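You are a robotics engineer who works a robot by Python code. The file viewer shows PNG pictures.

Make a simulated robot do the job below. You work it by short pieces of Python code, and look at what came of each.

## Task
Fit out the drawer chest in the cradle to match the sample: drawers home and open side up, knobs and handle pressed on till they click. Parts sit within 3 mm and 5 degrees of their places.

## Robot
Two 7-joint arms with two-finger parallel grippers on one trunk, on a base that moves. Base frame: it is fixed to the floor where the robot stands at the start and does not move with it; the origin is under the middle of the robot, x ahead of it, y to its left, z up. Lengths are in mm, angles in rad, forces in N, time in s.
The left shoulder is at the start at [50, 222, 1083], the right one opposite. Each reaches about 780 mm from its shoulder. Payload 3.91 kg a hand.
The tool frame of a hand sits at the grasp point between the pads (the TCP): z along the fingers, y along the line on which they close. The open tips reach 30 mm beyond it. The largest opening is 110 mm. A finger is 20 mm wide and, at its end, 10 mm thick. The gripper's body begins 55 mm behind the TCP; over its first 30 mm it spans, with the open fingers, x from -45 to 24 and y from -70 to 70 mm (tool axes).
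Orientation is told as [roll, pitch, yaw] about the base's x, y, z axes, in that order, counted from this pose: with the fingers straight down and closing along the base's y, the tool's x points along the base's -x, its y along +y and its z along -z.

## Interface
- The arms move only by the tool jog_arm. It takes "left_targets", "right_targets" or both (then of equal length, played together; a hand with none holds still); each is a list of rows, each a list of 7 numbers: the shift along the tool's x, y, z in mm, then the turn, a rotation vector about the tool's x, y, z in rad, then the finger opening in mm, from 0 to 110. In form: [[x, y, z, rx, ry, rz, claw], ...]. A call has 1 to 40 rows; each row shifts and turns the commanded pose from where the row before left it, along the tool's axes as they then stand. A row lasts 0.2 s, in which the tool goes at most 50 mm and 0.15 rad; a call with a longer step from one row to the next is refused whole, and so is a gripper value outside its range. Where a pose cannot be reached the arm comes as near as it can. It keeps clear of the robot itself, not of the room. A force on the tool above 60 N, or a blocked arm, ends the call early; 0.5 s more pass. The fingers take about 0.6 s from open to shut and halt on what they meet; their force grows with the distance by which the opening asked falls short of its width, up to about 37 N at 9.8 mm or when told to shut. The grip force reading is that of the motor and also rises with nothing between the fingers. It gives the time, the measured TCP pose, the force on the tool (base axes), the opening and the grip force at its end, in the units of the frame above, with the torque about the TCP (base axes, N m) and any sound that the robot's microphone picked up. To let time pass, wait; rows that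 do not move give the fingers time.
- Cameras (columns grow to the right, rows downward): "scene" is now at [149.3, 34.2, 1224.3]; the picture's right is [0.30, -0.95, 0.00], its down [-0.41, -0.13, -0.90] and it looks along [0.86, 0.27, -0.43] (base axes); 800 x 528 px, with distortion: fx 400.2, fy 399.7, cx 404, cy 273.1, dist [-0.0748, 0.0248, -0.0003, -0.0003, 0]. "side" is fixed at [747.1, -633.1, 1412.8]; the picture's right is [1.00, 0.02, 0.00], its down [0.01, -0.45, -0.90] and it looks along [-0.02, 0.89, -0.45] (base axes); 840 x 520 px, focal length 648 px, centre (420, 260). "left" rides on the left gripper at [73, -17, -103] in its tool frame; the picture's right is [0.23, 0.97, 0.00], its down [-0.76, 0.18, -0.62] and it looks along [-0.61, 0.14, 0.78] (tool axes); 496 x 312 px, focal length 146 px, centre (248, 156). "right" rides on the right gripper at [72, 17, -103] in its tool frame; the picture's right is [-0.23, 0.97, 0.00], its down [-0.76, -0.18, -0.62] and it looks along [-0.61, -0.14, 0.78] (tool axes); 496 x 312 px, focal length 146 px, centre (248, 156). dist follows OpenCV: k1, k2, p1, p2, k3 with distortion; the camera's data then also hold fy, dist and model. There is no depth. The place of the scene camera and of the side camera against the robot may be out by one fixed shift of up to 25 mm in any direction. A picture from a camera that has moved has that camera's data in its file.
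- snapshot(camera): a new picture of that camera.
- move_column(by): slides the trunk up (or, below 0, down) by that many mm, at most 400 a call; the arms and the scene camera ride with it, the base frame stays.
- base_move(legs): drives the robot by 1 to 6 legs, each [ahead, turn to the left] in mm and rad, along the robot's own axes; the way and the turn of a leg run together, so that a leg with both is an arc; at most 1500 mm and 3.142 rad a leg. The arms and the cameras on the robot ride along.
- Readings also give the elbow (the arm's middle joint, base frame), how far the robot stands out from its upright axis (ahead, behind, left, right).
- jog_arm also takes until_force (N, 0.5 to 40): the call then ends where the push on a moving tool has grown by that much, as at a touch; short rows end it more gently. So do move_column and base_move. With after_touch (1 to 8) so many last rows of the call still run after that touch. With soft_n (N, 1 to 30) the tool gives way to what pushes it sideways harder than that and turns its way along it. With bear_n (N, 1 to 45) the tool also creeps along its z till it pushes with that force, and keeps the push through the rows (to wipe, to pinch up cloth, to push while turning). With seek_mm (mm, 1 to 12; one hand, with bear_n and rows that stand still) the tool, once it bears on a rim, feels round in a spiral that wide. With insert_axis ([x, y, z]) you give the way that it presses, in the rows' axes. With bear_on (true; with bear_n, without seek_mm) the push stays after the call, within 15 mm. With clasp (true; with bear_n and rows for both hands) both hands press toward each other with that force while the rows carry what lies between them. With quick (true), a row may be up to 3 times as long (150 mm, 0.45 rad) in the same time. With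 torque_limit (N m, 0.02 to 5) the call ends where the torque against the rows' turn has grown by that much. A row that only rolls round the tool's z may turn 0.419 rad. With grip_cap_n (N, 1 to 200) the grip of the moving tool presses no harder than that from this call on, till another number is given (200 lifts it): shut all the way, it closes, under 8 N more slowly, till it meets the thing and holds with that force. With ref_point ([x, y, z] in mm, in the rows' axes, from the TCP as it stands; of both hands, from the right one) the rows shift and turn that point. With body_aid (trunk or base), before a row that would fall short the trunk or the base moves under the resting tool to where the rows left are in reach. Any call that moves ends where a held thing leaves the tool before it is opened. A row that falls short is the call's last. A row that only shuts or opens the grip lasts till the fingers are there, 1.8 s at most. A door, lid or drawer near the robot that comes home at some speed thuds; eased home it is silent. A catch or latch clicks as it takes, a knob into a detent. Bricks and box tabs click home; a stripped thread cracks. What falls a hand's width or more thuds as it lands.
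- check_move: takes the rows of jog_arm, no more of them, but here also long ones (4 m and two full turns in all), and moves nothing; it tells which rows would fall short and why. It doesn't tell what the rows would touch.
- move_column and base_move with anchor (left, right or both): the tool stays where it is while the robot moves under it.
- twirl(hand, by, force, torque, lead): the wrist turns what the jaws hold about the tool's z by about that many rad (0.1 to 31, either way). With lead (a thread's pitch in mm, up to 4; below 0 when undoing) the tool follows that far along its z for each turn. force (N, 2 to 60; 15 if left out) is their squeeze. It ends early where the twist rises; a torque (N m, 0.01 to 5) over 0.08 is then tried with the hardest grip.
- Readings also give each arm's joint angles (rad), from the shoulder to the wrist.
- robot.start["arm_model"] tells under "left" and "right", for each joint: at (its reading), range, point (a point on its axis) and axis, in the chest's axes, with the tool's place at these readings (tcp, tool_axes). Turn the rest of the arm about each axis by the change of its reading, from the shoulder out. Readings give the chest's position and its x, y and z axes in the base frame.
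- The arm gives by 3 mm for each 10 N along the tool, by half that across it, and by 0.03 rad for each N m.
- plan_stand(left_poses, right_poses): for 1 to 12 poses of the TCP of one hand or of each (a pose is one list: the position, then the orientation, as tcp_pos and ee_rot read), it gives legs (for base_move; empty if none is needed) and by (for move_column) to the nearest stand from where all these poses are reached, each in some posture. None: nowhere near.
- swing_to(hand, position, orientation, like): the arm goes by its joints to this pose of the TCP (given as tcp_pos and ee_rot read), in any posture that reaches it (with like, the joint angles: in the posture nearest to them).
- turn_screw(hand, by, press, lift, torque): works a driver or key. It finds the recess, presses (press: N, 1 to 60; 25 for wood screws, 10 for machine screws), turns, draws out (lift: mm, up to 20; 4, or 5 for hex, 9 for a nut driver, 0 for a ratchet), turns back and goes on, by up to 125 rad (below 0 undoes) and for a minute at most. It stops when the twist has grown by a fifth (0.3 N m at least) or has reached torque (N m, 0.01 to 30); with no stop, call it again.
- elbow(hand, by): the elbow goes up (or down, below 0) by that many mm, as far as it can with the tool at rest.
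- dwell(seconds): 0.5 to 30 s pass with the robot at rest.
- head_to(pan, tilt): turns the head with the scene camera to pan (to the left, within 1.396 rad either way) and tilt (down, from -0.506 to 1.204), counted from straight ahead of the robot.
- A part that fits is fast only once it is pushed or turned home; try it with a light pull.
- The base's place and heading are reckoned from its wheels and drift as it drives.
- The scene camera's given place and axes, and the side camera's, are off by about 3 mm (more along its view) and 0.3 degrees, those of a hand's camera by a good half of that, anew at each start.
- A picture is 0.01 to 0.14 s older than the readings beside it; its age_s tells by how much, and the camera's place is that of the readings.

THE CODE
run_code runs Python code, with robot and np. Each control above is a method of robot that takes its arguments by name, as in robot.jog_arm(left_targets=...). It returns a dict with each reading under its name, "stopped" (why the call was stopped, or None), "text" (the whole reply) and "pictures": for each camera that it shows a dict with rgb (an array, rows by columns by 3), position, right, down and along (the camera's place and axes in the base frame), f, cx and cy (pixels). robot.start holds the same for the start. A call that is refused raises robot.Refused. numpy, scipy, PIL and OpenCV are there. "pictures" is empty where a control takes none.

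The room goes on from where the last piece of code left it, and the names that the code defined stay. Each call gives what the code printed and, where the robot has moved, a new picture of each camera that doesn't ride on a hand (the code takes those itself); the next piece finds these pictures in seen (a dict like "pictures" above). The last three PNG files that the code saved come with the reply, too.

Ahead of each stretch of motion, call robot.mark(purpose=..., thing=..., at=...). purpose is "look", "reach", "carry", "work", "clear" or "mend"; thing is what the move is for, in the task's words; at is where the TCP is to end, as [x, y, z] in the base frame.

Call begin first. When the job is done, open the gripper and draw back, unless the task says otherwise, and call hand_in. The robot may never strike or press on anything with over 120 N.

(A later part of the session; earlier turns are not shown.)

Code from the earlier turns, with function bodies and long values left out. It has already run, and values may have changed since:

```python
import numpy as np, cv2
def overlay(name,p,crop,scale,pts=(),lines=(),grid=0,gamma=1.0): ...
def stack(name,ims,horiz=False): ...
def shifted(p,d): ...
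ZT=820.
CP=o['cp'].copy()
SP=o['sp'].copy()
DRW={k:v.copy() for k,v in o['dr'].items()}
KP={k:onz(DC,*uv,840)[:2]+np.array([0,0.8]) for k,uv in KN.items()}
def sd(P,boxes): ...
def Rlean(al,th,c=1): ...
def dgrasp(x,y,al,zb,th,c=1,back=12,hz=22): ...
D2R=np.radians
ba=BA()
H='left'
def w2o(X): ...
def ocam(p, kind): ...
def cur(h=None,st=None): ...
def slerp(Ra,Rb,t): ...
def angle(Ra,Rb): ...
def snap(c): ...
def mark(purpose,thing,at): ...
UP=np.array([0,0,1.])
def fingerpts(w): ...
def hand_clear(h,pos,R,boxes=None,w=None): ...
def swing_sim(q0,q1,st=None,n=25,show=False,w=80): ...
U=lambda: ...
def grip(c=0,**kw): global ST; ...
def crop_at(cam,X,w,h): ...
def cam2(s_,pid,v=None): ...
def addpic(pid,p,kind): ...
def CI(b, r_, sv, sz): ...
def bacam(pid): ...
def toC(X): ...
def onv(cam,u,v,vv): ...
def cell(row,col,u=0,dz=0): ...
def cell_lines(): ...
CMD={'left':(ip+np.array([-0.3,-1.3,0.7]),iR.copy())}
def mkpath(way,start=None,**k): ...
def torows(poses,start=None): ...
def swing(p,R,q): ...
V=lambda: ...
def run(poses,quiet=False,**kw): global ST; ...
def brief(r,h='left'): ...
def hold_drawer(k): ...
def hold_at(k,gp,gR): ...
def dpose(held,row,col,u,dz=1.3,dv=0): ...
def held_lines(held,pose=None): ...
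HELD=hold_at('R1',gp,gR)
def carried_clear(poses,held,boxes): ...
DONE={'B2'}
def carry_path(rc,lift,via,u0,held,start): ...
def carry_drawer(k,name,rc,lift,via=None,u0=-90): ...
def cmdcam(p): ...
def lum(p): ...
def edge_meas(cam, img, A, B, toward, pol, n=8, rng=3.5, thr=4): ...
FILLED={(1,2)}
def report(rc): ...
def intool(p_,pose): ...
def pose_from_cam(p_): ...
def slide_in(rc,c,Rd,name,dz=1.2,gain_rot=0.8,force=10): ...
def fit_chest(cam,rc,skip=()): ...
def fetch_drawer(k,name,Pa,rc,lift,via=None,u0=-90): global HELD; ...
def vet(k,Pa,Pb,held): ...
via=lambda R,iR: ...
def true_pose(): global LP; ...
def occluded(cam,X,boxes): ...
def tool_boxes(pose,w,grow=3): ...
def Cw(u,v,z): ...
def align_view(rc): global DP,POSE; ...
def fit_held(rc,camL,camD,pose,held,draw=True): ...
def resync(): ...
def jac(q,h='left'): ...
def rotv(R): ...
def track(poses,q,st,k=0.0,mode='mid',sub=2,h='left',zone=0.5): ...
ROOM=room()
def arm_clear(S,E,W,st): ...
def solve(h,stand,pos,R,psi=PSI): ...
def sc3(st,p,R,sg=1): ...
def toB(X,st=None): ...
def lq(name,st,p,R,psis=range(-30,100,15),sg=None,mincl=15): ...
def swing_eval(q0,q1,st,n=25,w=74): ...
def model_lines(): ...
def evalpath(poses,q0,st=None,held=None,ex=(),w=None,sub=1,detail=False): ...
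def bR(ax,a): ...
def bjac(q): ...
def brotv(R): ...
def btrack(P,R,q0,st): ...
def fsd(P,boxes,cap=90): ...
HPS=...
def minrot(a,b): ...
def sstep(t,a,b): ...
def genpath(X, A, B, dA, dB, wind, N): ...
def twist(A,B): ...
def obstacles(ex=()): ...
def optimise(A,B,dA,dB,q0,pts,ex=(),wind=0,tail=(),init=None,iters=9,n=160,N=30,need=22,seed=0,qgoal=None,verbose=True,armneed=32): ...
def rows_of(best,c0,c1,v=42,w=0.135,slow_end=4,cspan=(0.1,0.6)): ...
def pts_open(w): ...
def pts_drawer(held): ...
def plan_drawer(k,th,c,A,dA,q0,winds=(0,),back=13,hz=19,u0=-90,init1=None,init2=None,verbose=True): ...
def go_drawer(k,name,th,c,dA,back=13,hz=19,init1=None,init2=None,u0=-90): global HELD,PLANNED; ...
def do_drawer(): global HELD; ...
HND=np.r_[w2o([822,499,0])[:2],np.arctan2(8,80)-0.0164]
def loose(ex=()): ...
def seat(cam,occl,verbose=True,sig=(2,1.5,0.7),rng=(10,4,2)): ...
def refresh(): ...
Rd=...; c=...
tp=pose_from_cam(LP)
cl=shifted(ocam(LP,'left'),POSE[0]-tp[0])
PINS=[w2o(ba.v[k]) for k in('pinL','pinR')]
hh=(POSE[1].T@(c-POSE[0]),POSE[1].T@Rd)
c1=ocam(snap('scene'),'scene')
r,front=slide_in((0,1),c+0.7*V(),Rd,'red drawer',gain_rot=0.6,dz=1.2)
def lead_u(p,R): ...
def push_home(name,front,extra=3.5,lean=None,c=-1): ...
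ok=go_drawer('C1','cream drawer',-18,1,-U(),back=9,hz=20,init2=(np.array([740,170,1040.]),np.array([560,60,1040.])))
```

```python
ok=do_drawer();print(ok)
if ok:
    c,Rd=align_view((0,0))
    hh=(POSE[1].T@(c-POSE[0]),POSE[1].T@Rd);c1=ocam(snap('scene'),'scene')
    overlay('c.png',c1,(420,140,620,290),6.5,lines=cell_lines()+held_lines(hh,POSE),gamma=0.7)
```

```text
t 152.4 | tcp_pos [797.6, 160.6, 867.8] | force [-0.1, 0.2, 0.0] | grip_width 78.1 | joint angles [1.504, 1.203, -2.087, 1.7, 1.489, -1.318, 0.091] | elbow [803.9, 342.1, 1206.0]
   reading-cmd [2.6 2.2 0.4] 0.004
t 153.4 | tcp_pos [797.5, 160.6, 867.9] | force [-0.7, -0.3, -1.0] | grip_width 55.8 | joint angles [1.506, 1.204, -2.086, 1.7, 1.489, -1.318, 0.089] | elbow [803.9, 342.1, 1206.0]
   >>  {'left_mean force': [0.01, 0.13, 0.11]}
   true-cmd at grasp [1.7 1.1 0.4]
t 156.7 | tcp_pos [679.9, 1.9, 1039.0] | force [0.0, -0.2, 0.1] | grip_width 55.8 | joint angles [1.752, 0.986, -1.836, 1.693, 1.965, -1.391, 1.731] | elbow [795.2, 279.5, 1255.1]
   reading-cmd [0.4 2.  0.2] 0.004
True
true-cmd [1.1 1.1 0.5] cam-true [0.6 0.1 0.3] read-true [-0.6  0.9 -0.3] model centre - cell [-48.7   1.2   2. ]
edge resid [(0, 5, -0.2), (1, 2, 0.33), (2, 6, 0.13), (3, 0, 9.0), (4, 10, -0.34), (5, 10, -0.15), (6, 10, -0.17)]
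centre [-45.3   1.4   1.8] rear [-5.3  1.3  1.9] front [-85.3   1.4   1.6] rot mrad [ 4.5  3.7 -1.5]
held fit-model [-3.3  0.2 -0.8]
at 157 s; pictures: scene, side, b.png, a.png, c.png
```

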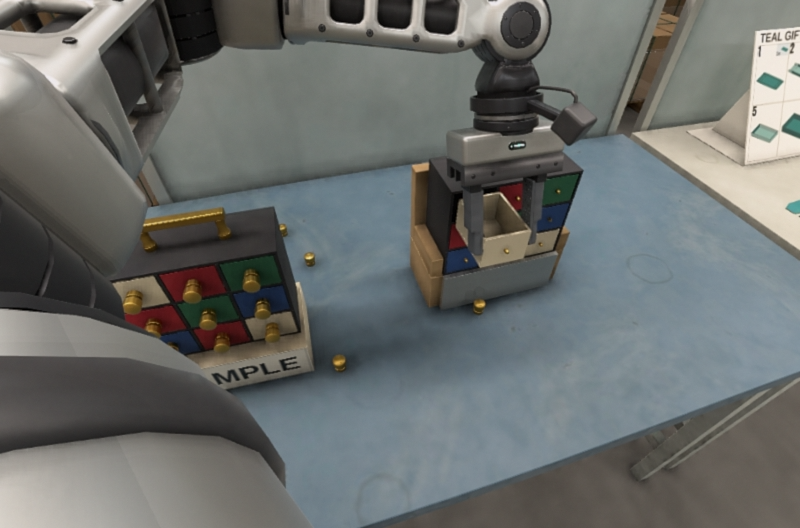

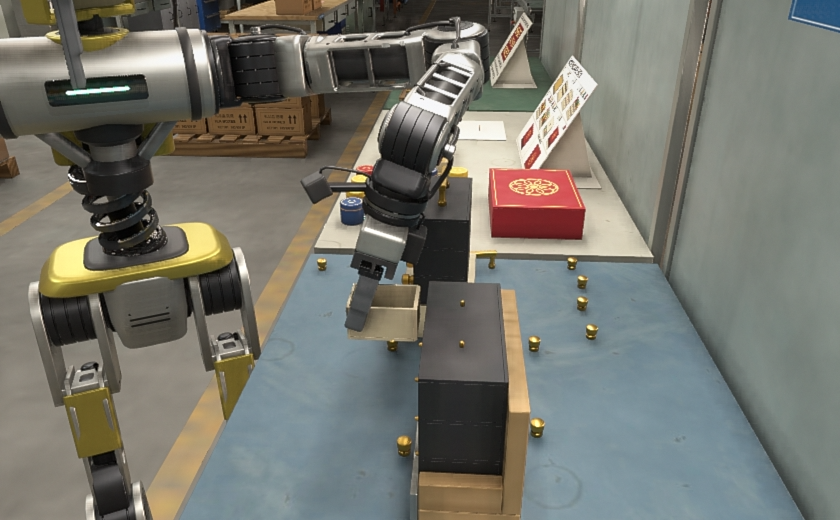

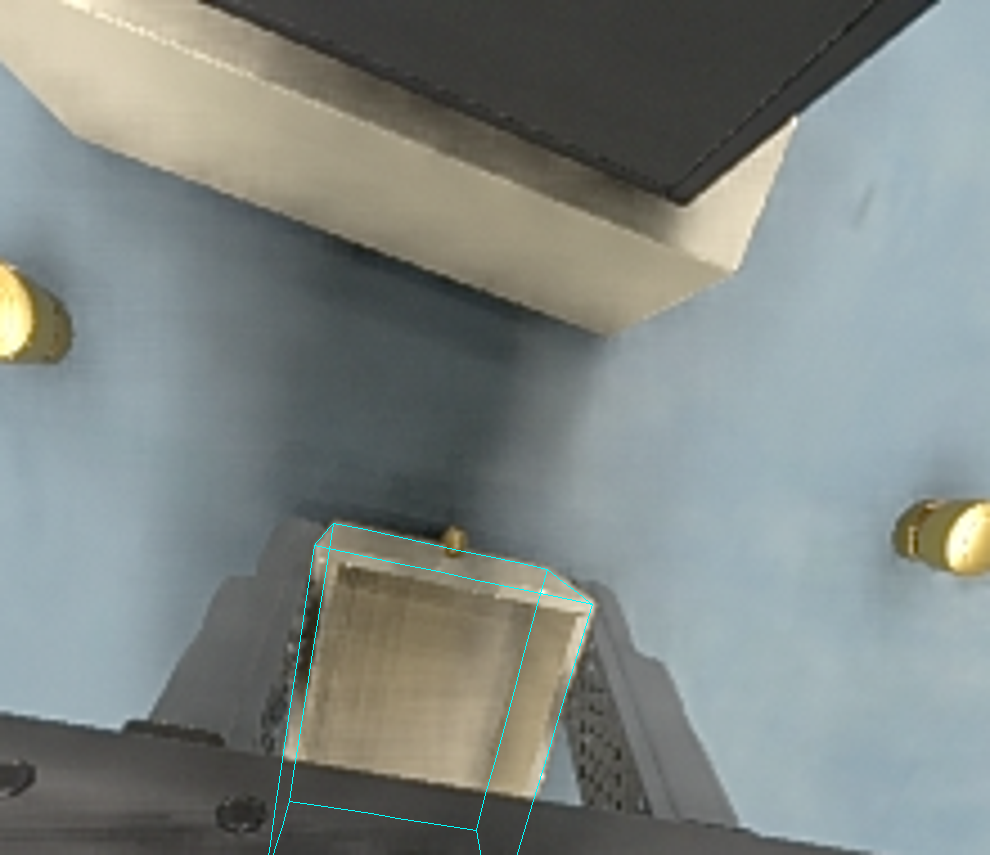

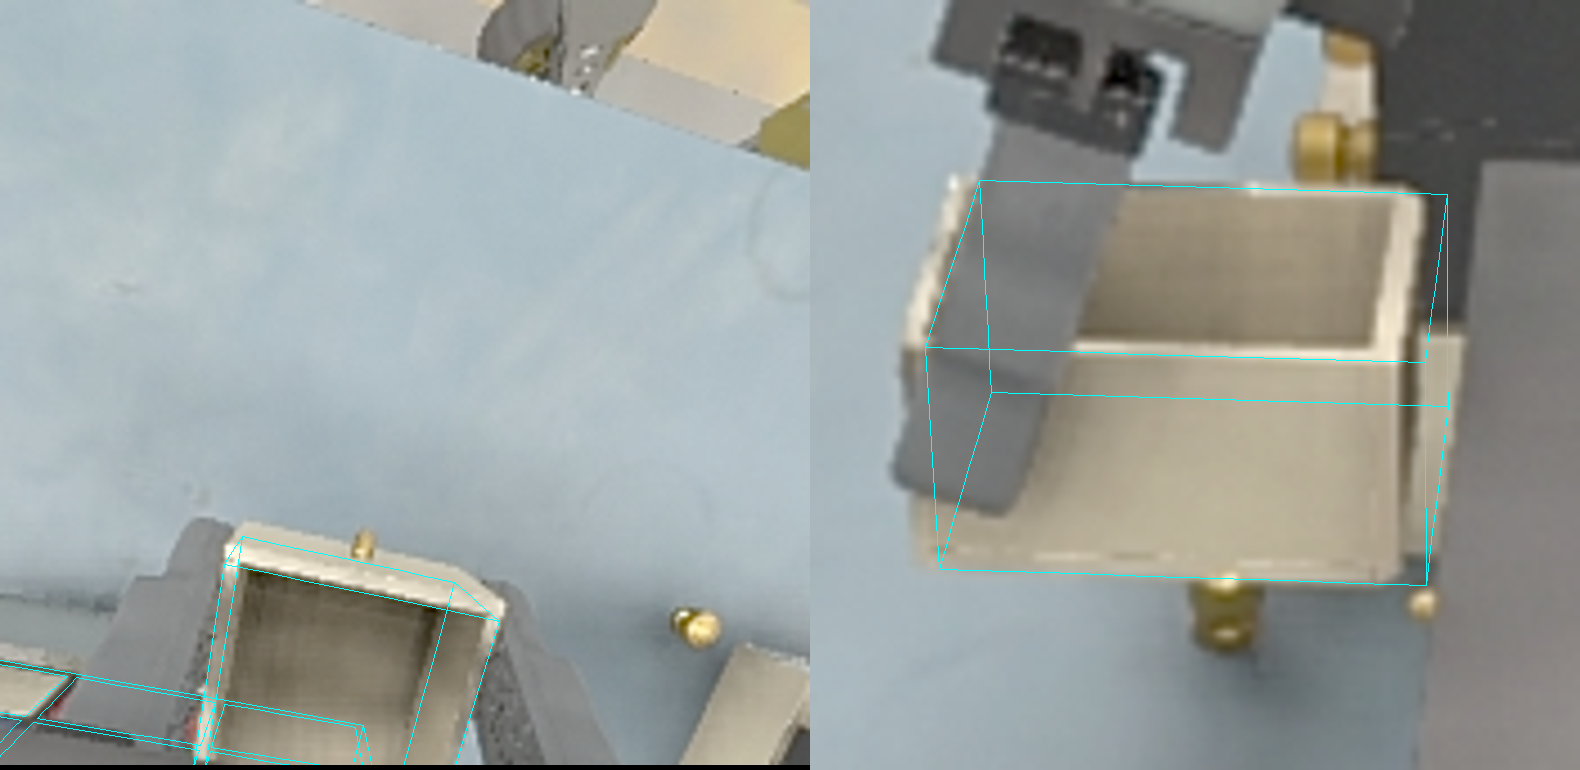

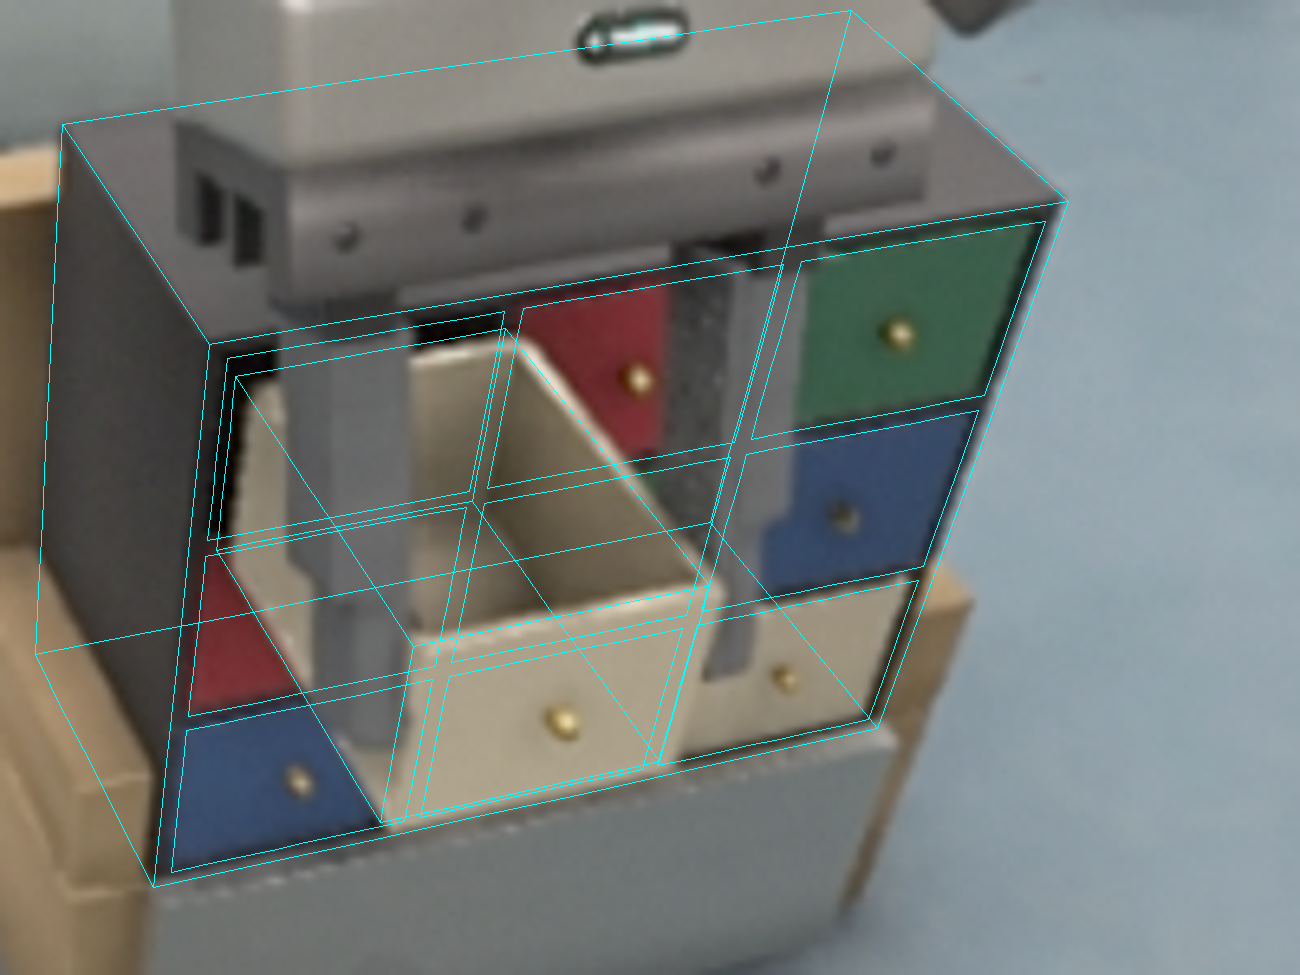

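```python
c=POSE[0]+POSE[1]@HELD[0]+0.1*UP
r,front=slide_in((0,0),c,Rd,'cream drawer',gain_rot=0.6,dz=1.1);print(front)
if not r['stopped']:
    push_home('cream drawer',front-0.5,extra=3,lean=D2R(10),c=1);DONE.add('C1');FILLED.add((0,0))
```

```text
t 159.7 | tcp_pos [738.6, -2.9, 1037.1] | force [-1.5, 2.4, -0.6] | grip_width 55.8 | joint angles [1.721, 0.991, -1.815, 1.491, 1.983, -1.468, 1.543] | elbow [796.1, 279.5, 1246.1]
   reading-cmd [ 1.4  2.  -0.7] 0.004
-30.86792715458546
t 164.2 | tcp_pos [738.6, -3.4, 1039.0] | force [0.0, -0.4, 0.2] | grip_width 24.3 | joint angles [1.888, 0.935, -1.984, 1.78, 1.555, -1.438, 1.909] | elbow [786.9, 272.4, 1273.7]
   reading-cmd [0.3 1.5 0.1] 0.002
   finger edge at u = 1.4 / 1.4
at 164 s; pictures: scene, side
```

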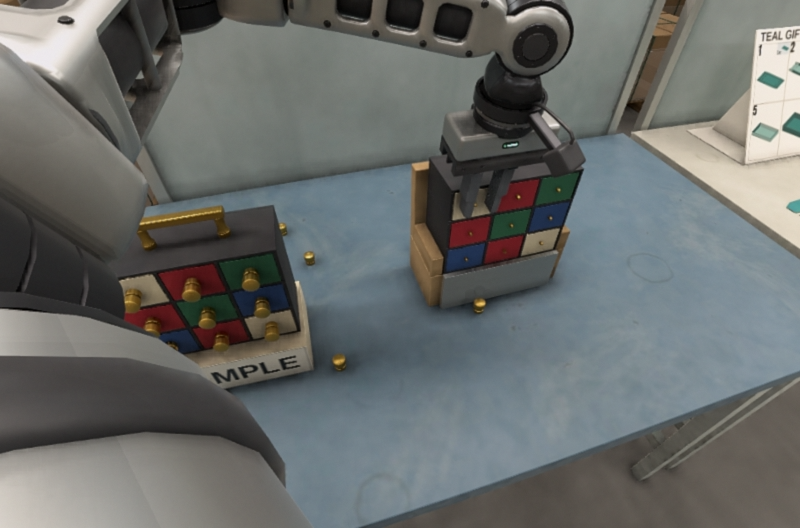

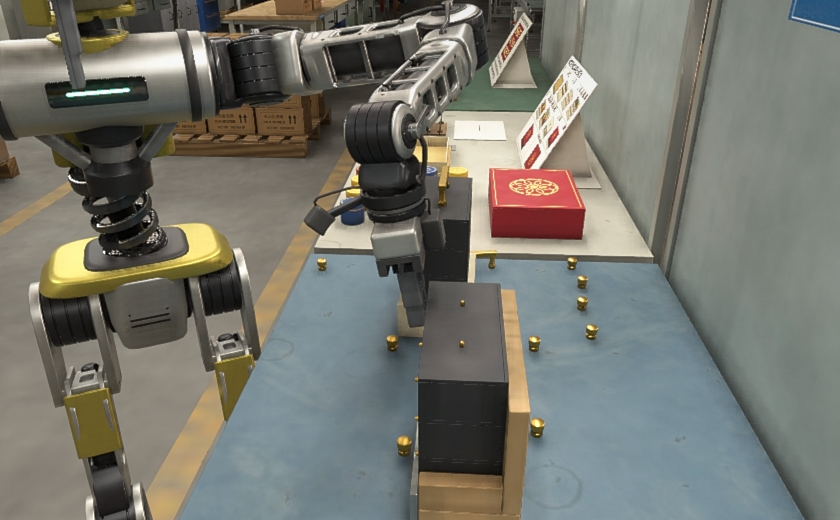

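```python
import inspect
names=['mark','snap','ocam','proj','ray','onz','onplane','tri','shifted','overlay','stack','crop_at','cell_lines','model_lines','finger_lines','box_lines','cur','true_pose','resync','seat','tool_boxes','occluded','edge_meas','lum','mkpath','run','grip','check','swing','brief','Rlean','solve','ik','fkw','lq','bestq','track','evalpath','optimise','rows_of','twist','pts_open','fingerpts','hand_clear','loose','lead_u','push_home','refresh','kpress','kgrasp','cell','toC','Cw','stand_now']
print(KP, HND, PINS, CP, SP, ZT)
print(ROOM)
print(DONE, FILLED)
print(cur())
```

```text
mark (purpose, thing, at)
snap (c)
ocam (p, kind)
proj (p, X)
ray (p, u, v)
onz (p, u, v, z)
onplane (p, u, v, n, d0)
tri (*obs)
shifted (p, d)
overlay (name, p, crop, scale, pts=(), lines=(), grid=0, gamma=1.0)
stack (name, ims, horiz=False)
crop_at (cam, X, w, h)
cell_lines ()
model_lines ()
finger_lines (pos, rpy, w)
box_lines (c, R, h)
cur (h=None, st=None)
true_pose ()
resync ()
seat (cam, occl, verbose=True, sig=(2, 1.5, 0.7), rng=(10, 4, 2))
tool_boxes (pose, w, grow=3)
occluded (cam, X, boxes)
edge_meas (cam, img, A, B, toward, pol, n=8, rng=3.5, thr=4)
lum (p)
mkpath (way, start=None, **k)
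run (poses, quiet=False, **kw)
grip (c=0, **kw)
check (poses)
swing (p, R, q)
brief (r, h='left')
Rlean (al, th, c=1)
solve (h, stand, pos, R, psi=array([-3.1, -3.1, -3. , -2.9, -2.9, -2.8, -2.7, -2.7, -2.6, -2.5, -2.4, -2.4, -2.3, -2.2, -2.2, -2.1, -2. , -2. , -1.9, -1.8, -1.7, -1.7, -1.6, -1.5, -1.5,
       -1.4, -1.3, -1.3, -1.2, -1.1, -1. , -1. , -0.9, -0.8, -0.8, -0.7, -0.6, -0.6, -0.5, -0.4, -0.3, -0.3, -0.2, -0.1, -0.1,  0. ,  0.1,  0.1,  0.2,  0.3,
        0.3,  0.4,  0.5,  0.6,  0.6,  0.7,  0.8,  0.8,  0.9,  1. ,  1. ,  1.1,  1.2,  1.3,  1.3,  1.4,  1.5,  1.5,  1.6,  1.7,  1.7,  1.8,  1.9,  2. ,  2. ,
        2.1,  2.2,  2.2,  2.3,  2.4,  2.4,  2.5,  2.6,  2.7,  2.7,  2.8,  2.9,  2.9,  3. ,  3.1]))
ik (h, pos, R, psi=array([-3.1, -3.1, -3. , -2.9, -2.9, -2.8, -2.7, -2.7, -2.6, -2.5, -2.4, -2.4, -2.3, -2.2, -2.2, -2.1, -2. , -2. , -1.9, -1.8, -1.7, -1.7, -1.6, -1.5, -1.5,
       -1.4, -1.3, -1.3, -1.2, -1.1, -1. , -1. , -0.9, -0.8, -0.8, -0.7, -0.6, -0.6, -0.5, -0.4, -0.3, -0.3, -0.2, -0.1, -0.1,  0. ,  0.1,  0.1,  0.2,  0.3,
        0.3,  0.4,  0.5,  0.6,  0.6,  0.7,  0.8,  0.8,  0.9,  1. ,  1. ,  1.1,  1.2,  1.3,  1.3,  1.4,  1.5,  1.5,  1.6,  1.7,  1.7,  1.8,  1.9,  2. ,  2. ,
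        2.1,  2.2,  2.2,  2.3,  2.4,  2.4,  2.5,  2.6,  2.7,  2.7,  2.8,  2.9,  2.9,  3. ,  3.1]))
fkw (q, h=None, st=None)
lq (name, st, p, R, psis=range(-30, 100, 15), sg=None, mincl=15)
bestq (st, p, R, sgn=-1, h='left', psis=array([-0.5, -0.4, -0.3, -0.3, -0.2, -0.1,  0. ,  0.1,  0.2,  0.3,  0.3,  0.4,  0.5,  0.6,  0.7,  0.8,  0.9,  1. ,  1. ,  1.1,  1.2,  1.3,  1.4,  1.5,  1.6,
        1.7,  1.7,  1.8,  1.9,  2. ,  2.1,  2.2,  2.3,  2.4]))
track (poses, q, st, k=0.0, mode='mid', sub=2, h='left', zone=0.5)
evalpath (poses, q0, st=None, held=None, ex=(), w=None, sub=1, detail=False)
optimise (A, B, dA, dB, q0, pts, ex=(), wind=0, tail=(), init=None, iters=9, n=160, N=30, need=22, seed=0, qgoal=None, verbose=True, armneed=32)
rows_of (best, c0, c1, v=42, w=0.135, slow_end=4, cspan=(0.1, 0.6))
twist (A, B)
pts_open (w)
fingerpts (w)
hand_clear (h, pos, R, boxes=None, w=None)
loose (ex=())
lead_u (p, R)
push_home (name, front, extra=3.5, lean=None, c=-1)
refresh ()
kgrasp (k, al, th=0, c=1, hz=5)
cell (row, col, u=0, dz=0)
toC (X)
Cw (u, v, z)
stand_now ()
{'k1': array([549.4, 478. ]), 'k2': array([698.8, 205.6]), 'k3': array([724.2, -24.4]), 'k4': array([1037.4,  483.4]), 'k5': array([1041.4,  407.9]), 'k6': array([1024. ,  329.6]), 'k7': array([1019.5,  239.1]), 'k8': array([921.7, 205.1]), 'k9': array([896.2,   9.8])} [841.2 487.1   0.1] [array([ 790.6,  -28.7, 1040.3]), array([ 786. , -108.8, 1040.3])] [ 748.5  -66.4 1036.5   -0.1] [ 741.2  339.5 1026.    -0.1] 818.8781909112679
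{'table': (array([858.4, 327.7, 805. ]), array([[ 1. ,  0.1,  0. ],
       [-0.1,  1. ,  0. ],
       [ 0. ,  0. ,  1. ]]), array([ 354., 1300.,   15.])), 'sample': (array([771.6, 336.8, 953.5]), array([[ 1. ,  0.1,  0. ],
       [-0.1,  1. ,  0. ],
       [ 0. ,  0. ,  1. ]]), array([53.5, 95. , 73.5])), 'sbase': (array([773.6, 336.6, 850. ]), array([[ 1. ,  0.1,  0. ],
       [-0.1,  1. ,  0. ],
       [ 0. ,  0. ,  1. ]]), array([ 59.5, 100. ,  30. ])), 'shandle': (array([ 783. ,  335.7, 1045. ]), array([[ 1. ,  0.1,  0. ],
       [-0.1,  1. ,  0. ],
       [ 0. ,  0. ,  1. ]]), array([ 6., 50., 18.])), 'chest': (array([790.4, -68.9, 928.5]), array([[ 1. ,  0.1,  0. ],
       [-0.1,  1. ,  0. ],
       [ 0. ,  0. ,  1. ]]), array([ 42. ,  95. , 108.5])), 'cradle': (array([797.4, -69.3, 856.5]), array([[ 1. ,  0.1,  0. ],
       [-0.1,  1. ,  0. ],
       [ 0. ,  0. ,  1. ]]), array([ 55. , 115. ,  36.5])), 'cheeks': (array([800.4, -69.5, 871.5]), array([[ 1. ,  0.1,  0. ],
       [-0.1,  1. ,  0. ],
       [ 0. ,  0. ,  1. ]]), array([ 52. , 115. ,  51.5])), 'back': (array([842.3, -72. , 920. ]), array([[ 1. ,  0.1,  0. ],
       [-0.1,  1. ,  0. ],
       [ 0. ,  0. ,  1. ]]), array([ 10., 115., 100.])), 'redbox': (array([966.5, 750. , 860. ]), array([[ 1., -0.,  0.],
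       [ 0.,  1.,  0.],
       [ 0.,  0.,  1.]]), array([ 98.5, 130. ,  40. ])), 'wall': (array([1241.7,  304.6, 1410. ]), array([[ 1. ,  0.1,  0. ],
       [-0.1,  1. ,  0. ],
       [ 0. ,  0. ,  1. ]]), array([  30., 1300.,  590.])), 'hpins': (array([ 790.4,  -68.9, 1038. ]), array([[ 1. ,  0.1,  0. ],
       [-0.1,  1. ,  0. ],
       [ 0. ,  0. ,  1. ]]), array([ 4., 44.,  8.])), 'pins': (array([744.5, -66.1, 962. ]), array([[ 1. ,  0.1,  0. ],
       [-0.1,  1. ,  0. ],
       [ 0. ,  0. ,  1. ]]), array([ 4., 66., 52.]))}
{'B1', 'G1', 'C2', 'R1', 'R2', 'G2', 'B2', 'R3', 'C1'} {(0, 1), (1, 2), (2, 1), (0, 0), (1, 1), (2, 0), (0, 2), (2, 2), (1, 0)}
(array([ 738.6,   -3.4, 1039. ]), array([[-1. ,  0.1,  0.2],
       [ 0.1,  1. , -0. ],
       [-0.2, -0. , -1. ]]))
at 164 s; pictures: none, as the robot has not moved
```

```python
S1=ocam(snap('side'),'side');C1_=ocam(snap('scene'),'scene');L1=ocam(snap('left'),'left')
kp=[np.r_[KP[k],ZT+20] for k in KP]
overlay('a.png',S1,(0,0,840,520),1.8,pts=kp)
overlay('b.png',C1_,(0,0,800,528),1.8,pts=kp)
overlay('c.png',L1,(0,0,496,312),2.5)
print(HPS)
```

```text
[[ -24.   -57.  -102. ]
 [ -24.   -57.   -55. ]
 [ -24.   -28.5 -102. ]
 [ -24.   -28.5  -55. ]
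 [ -24.     0.  -102. ]
 [ -24.     0.   -55. ]
 [ -24.    28.5 -102. ]
 [ -24.    28.5  -55. ]
 [ -24.    57.  -102. ]
 [ -24.    57.   -55. ]
 [  24.   -57.  -102. ]
 [  24.   -57.   -55. ]
 [  24.   -28.5 -102. ]
 [  24.   -28.5  -55. ]
 [  24.     0.  -102. ]
 [  24.     0.   -55. ]
 [  24.    28.5 -102. ]
 [  24.    28.5  -55. ]
 [  24.    57.  -102. ]
 [  24.    57.   -55. ]
 [ -45.   -17.   -94. ]
 [ -45.   -17.   -60. ]
 [ -45.    17.   -94. ]
 [ -45.    17.   -60. ]
 [  58.   -35.  -126. ]
 [  58.   -35.   -94. ]
 [  58.     1.  -126. ]
 [  58.     1.   -94. ]
 [  90.   -35.  -126. ]
 [  90.   -35.   -94. ]
 [  90.     1.  -126. ]
 [  90.     1.   -94. ]
 [  42.     0.  -135. ]
 [  29.7   29.7 -135. ]
 [   0.    42.  -135. ]
 [ -29.7   29.7 -135. ]
 [ -42.     0.  -135. ]
 [ -29.7  -29.7 -135. ]
 [  -0.   -42.  -135. ]
 [  29.7  -29.7 -135. ]]
at 164 s; pictures: a.png, b.png, c.png
```

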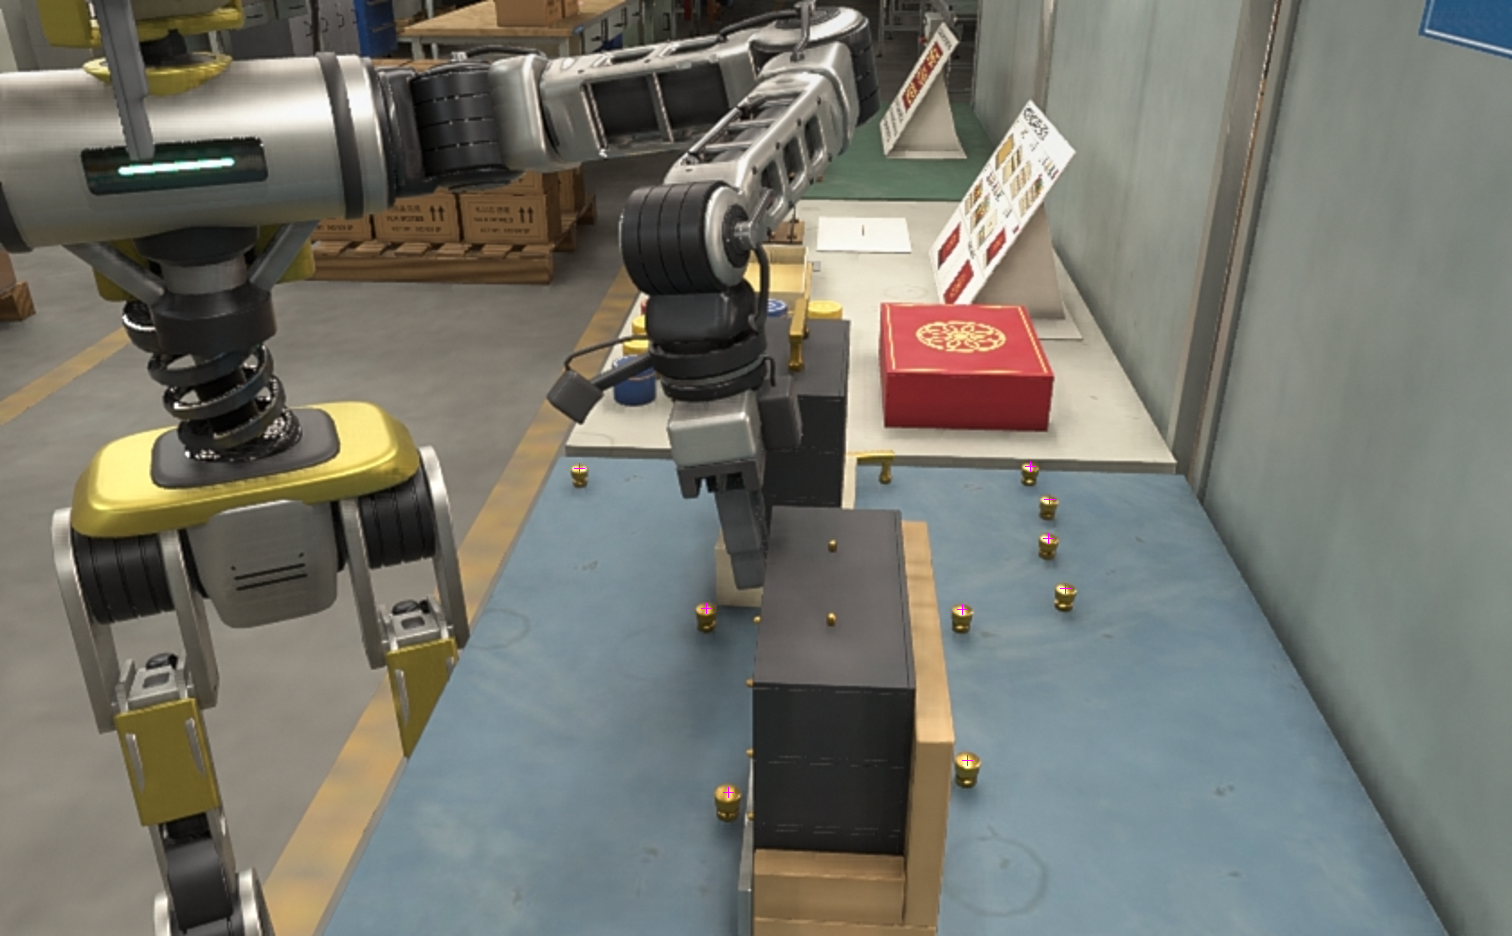

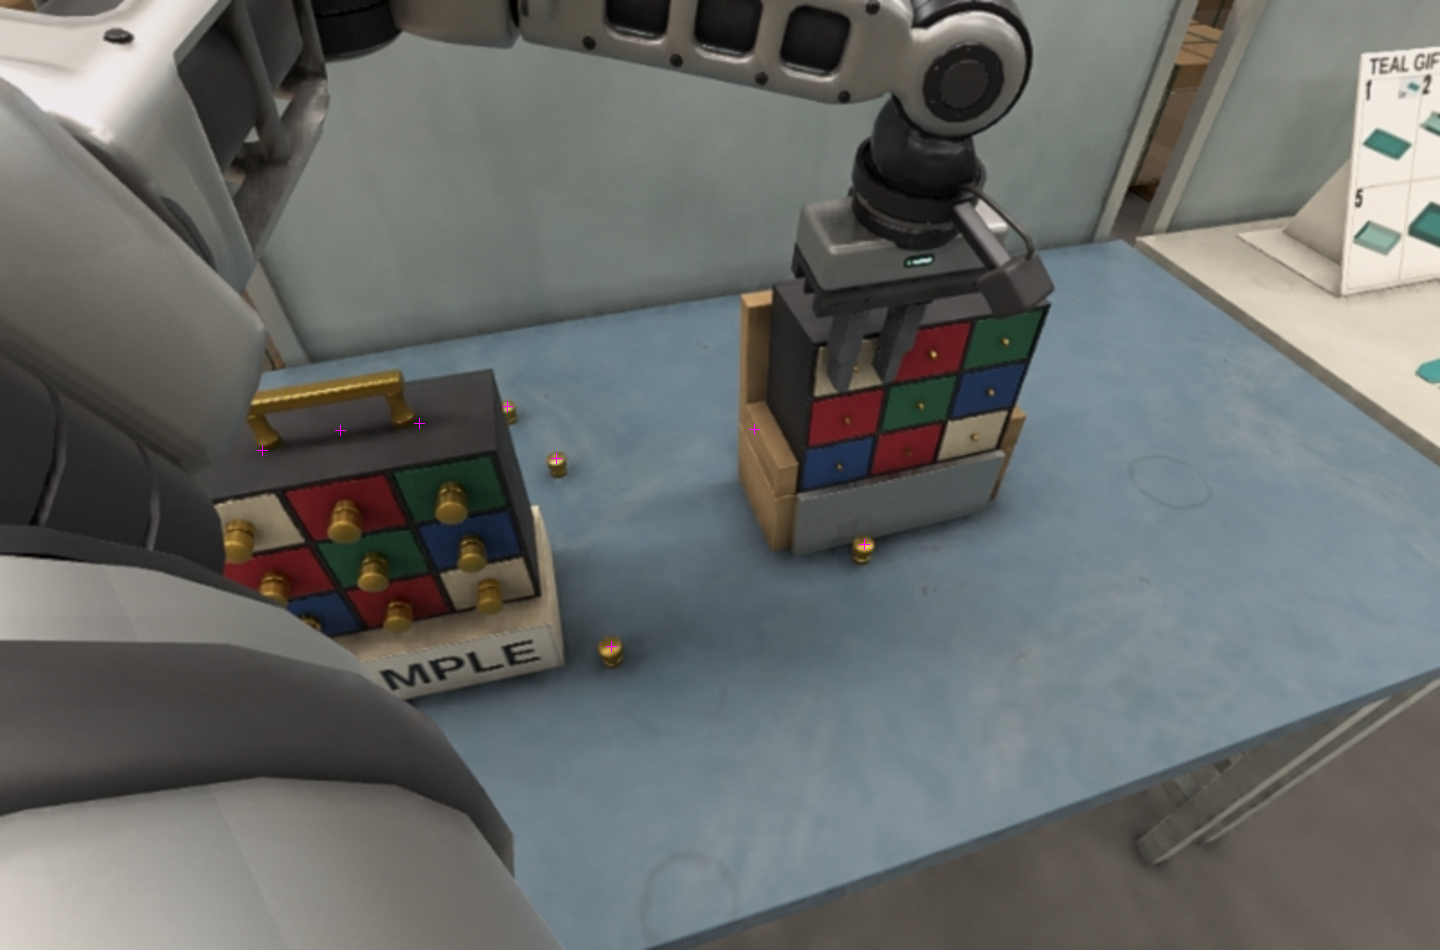

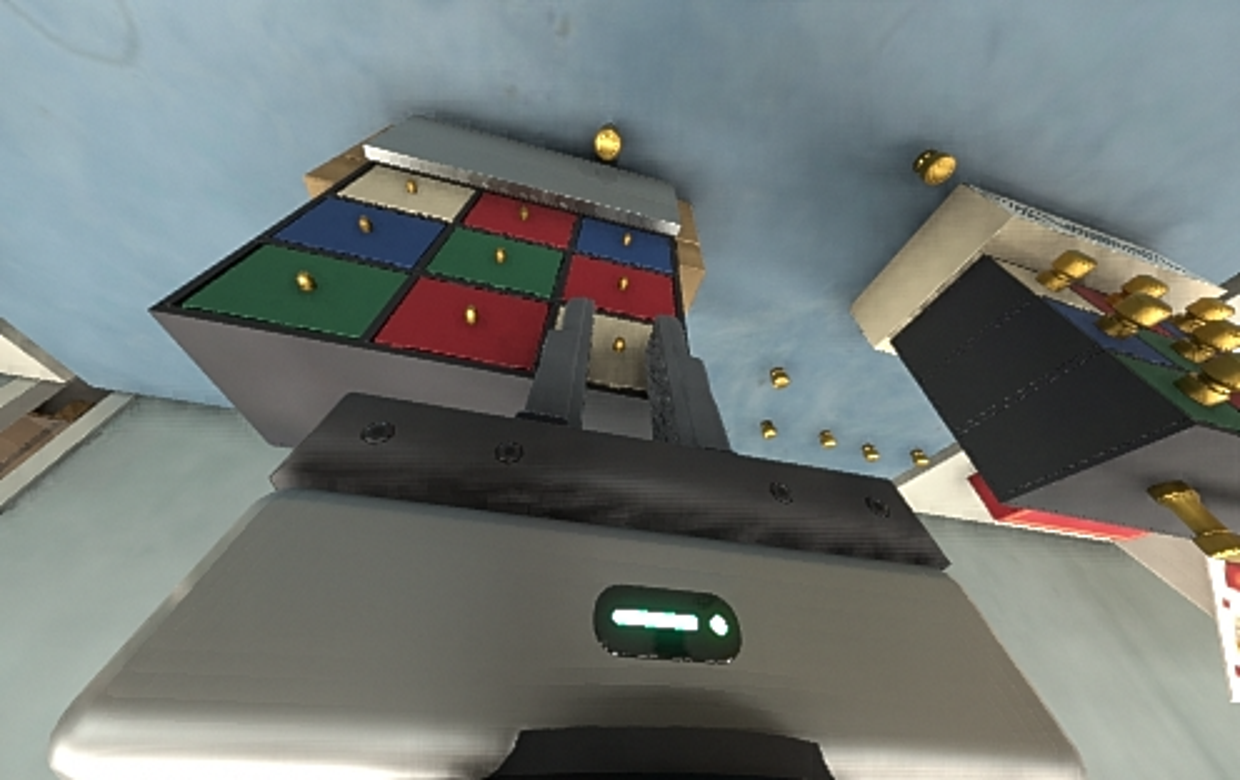

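```python
ims=[]
for k in ['k3','k2','k9','k8']:
    X=np.r_[KP[k],ZT+10];ims.append(overlay(None,S1,crop_at(S1,X,30,30),12,grid=5))
stack('a.png',ims,True)
overlay('b.png',L1,(400,90,496,230),8,grid=10)
overlay('c.png',C1_,(110,250,320,380),6,grid=10)
print([np.linalg.norm(np.r_[KP[k],ZT+10]-S1['position'])/648 for k in ['k3','k2','k9','k8']])
```

```text
[np.float64(1.3106860858934204), np.float64(1.5914467093533045), np.float64(1.368383627826661), np.float64(1.6111154206630605)]
at 164 s; pictures: a.png, b.png, c.png
```

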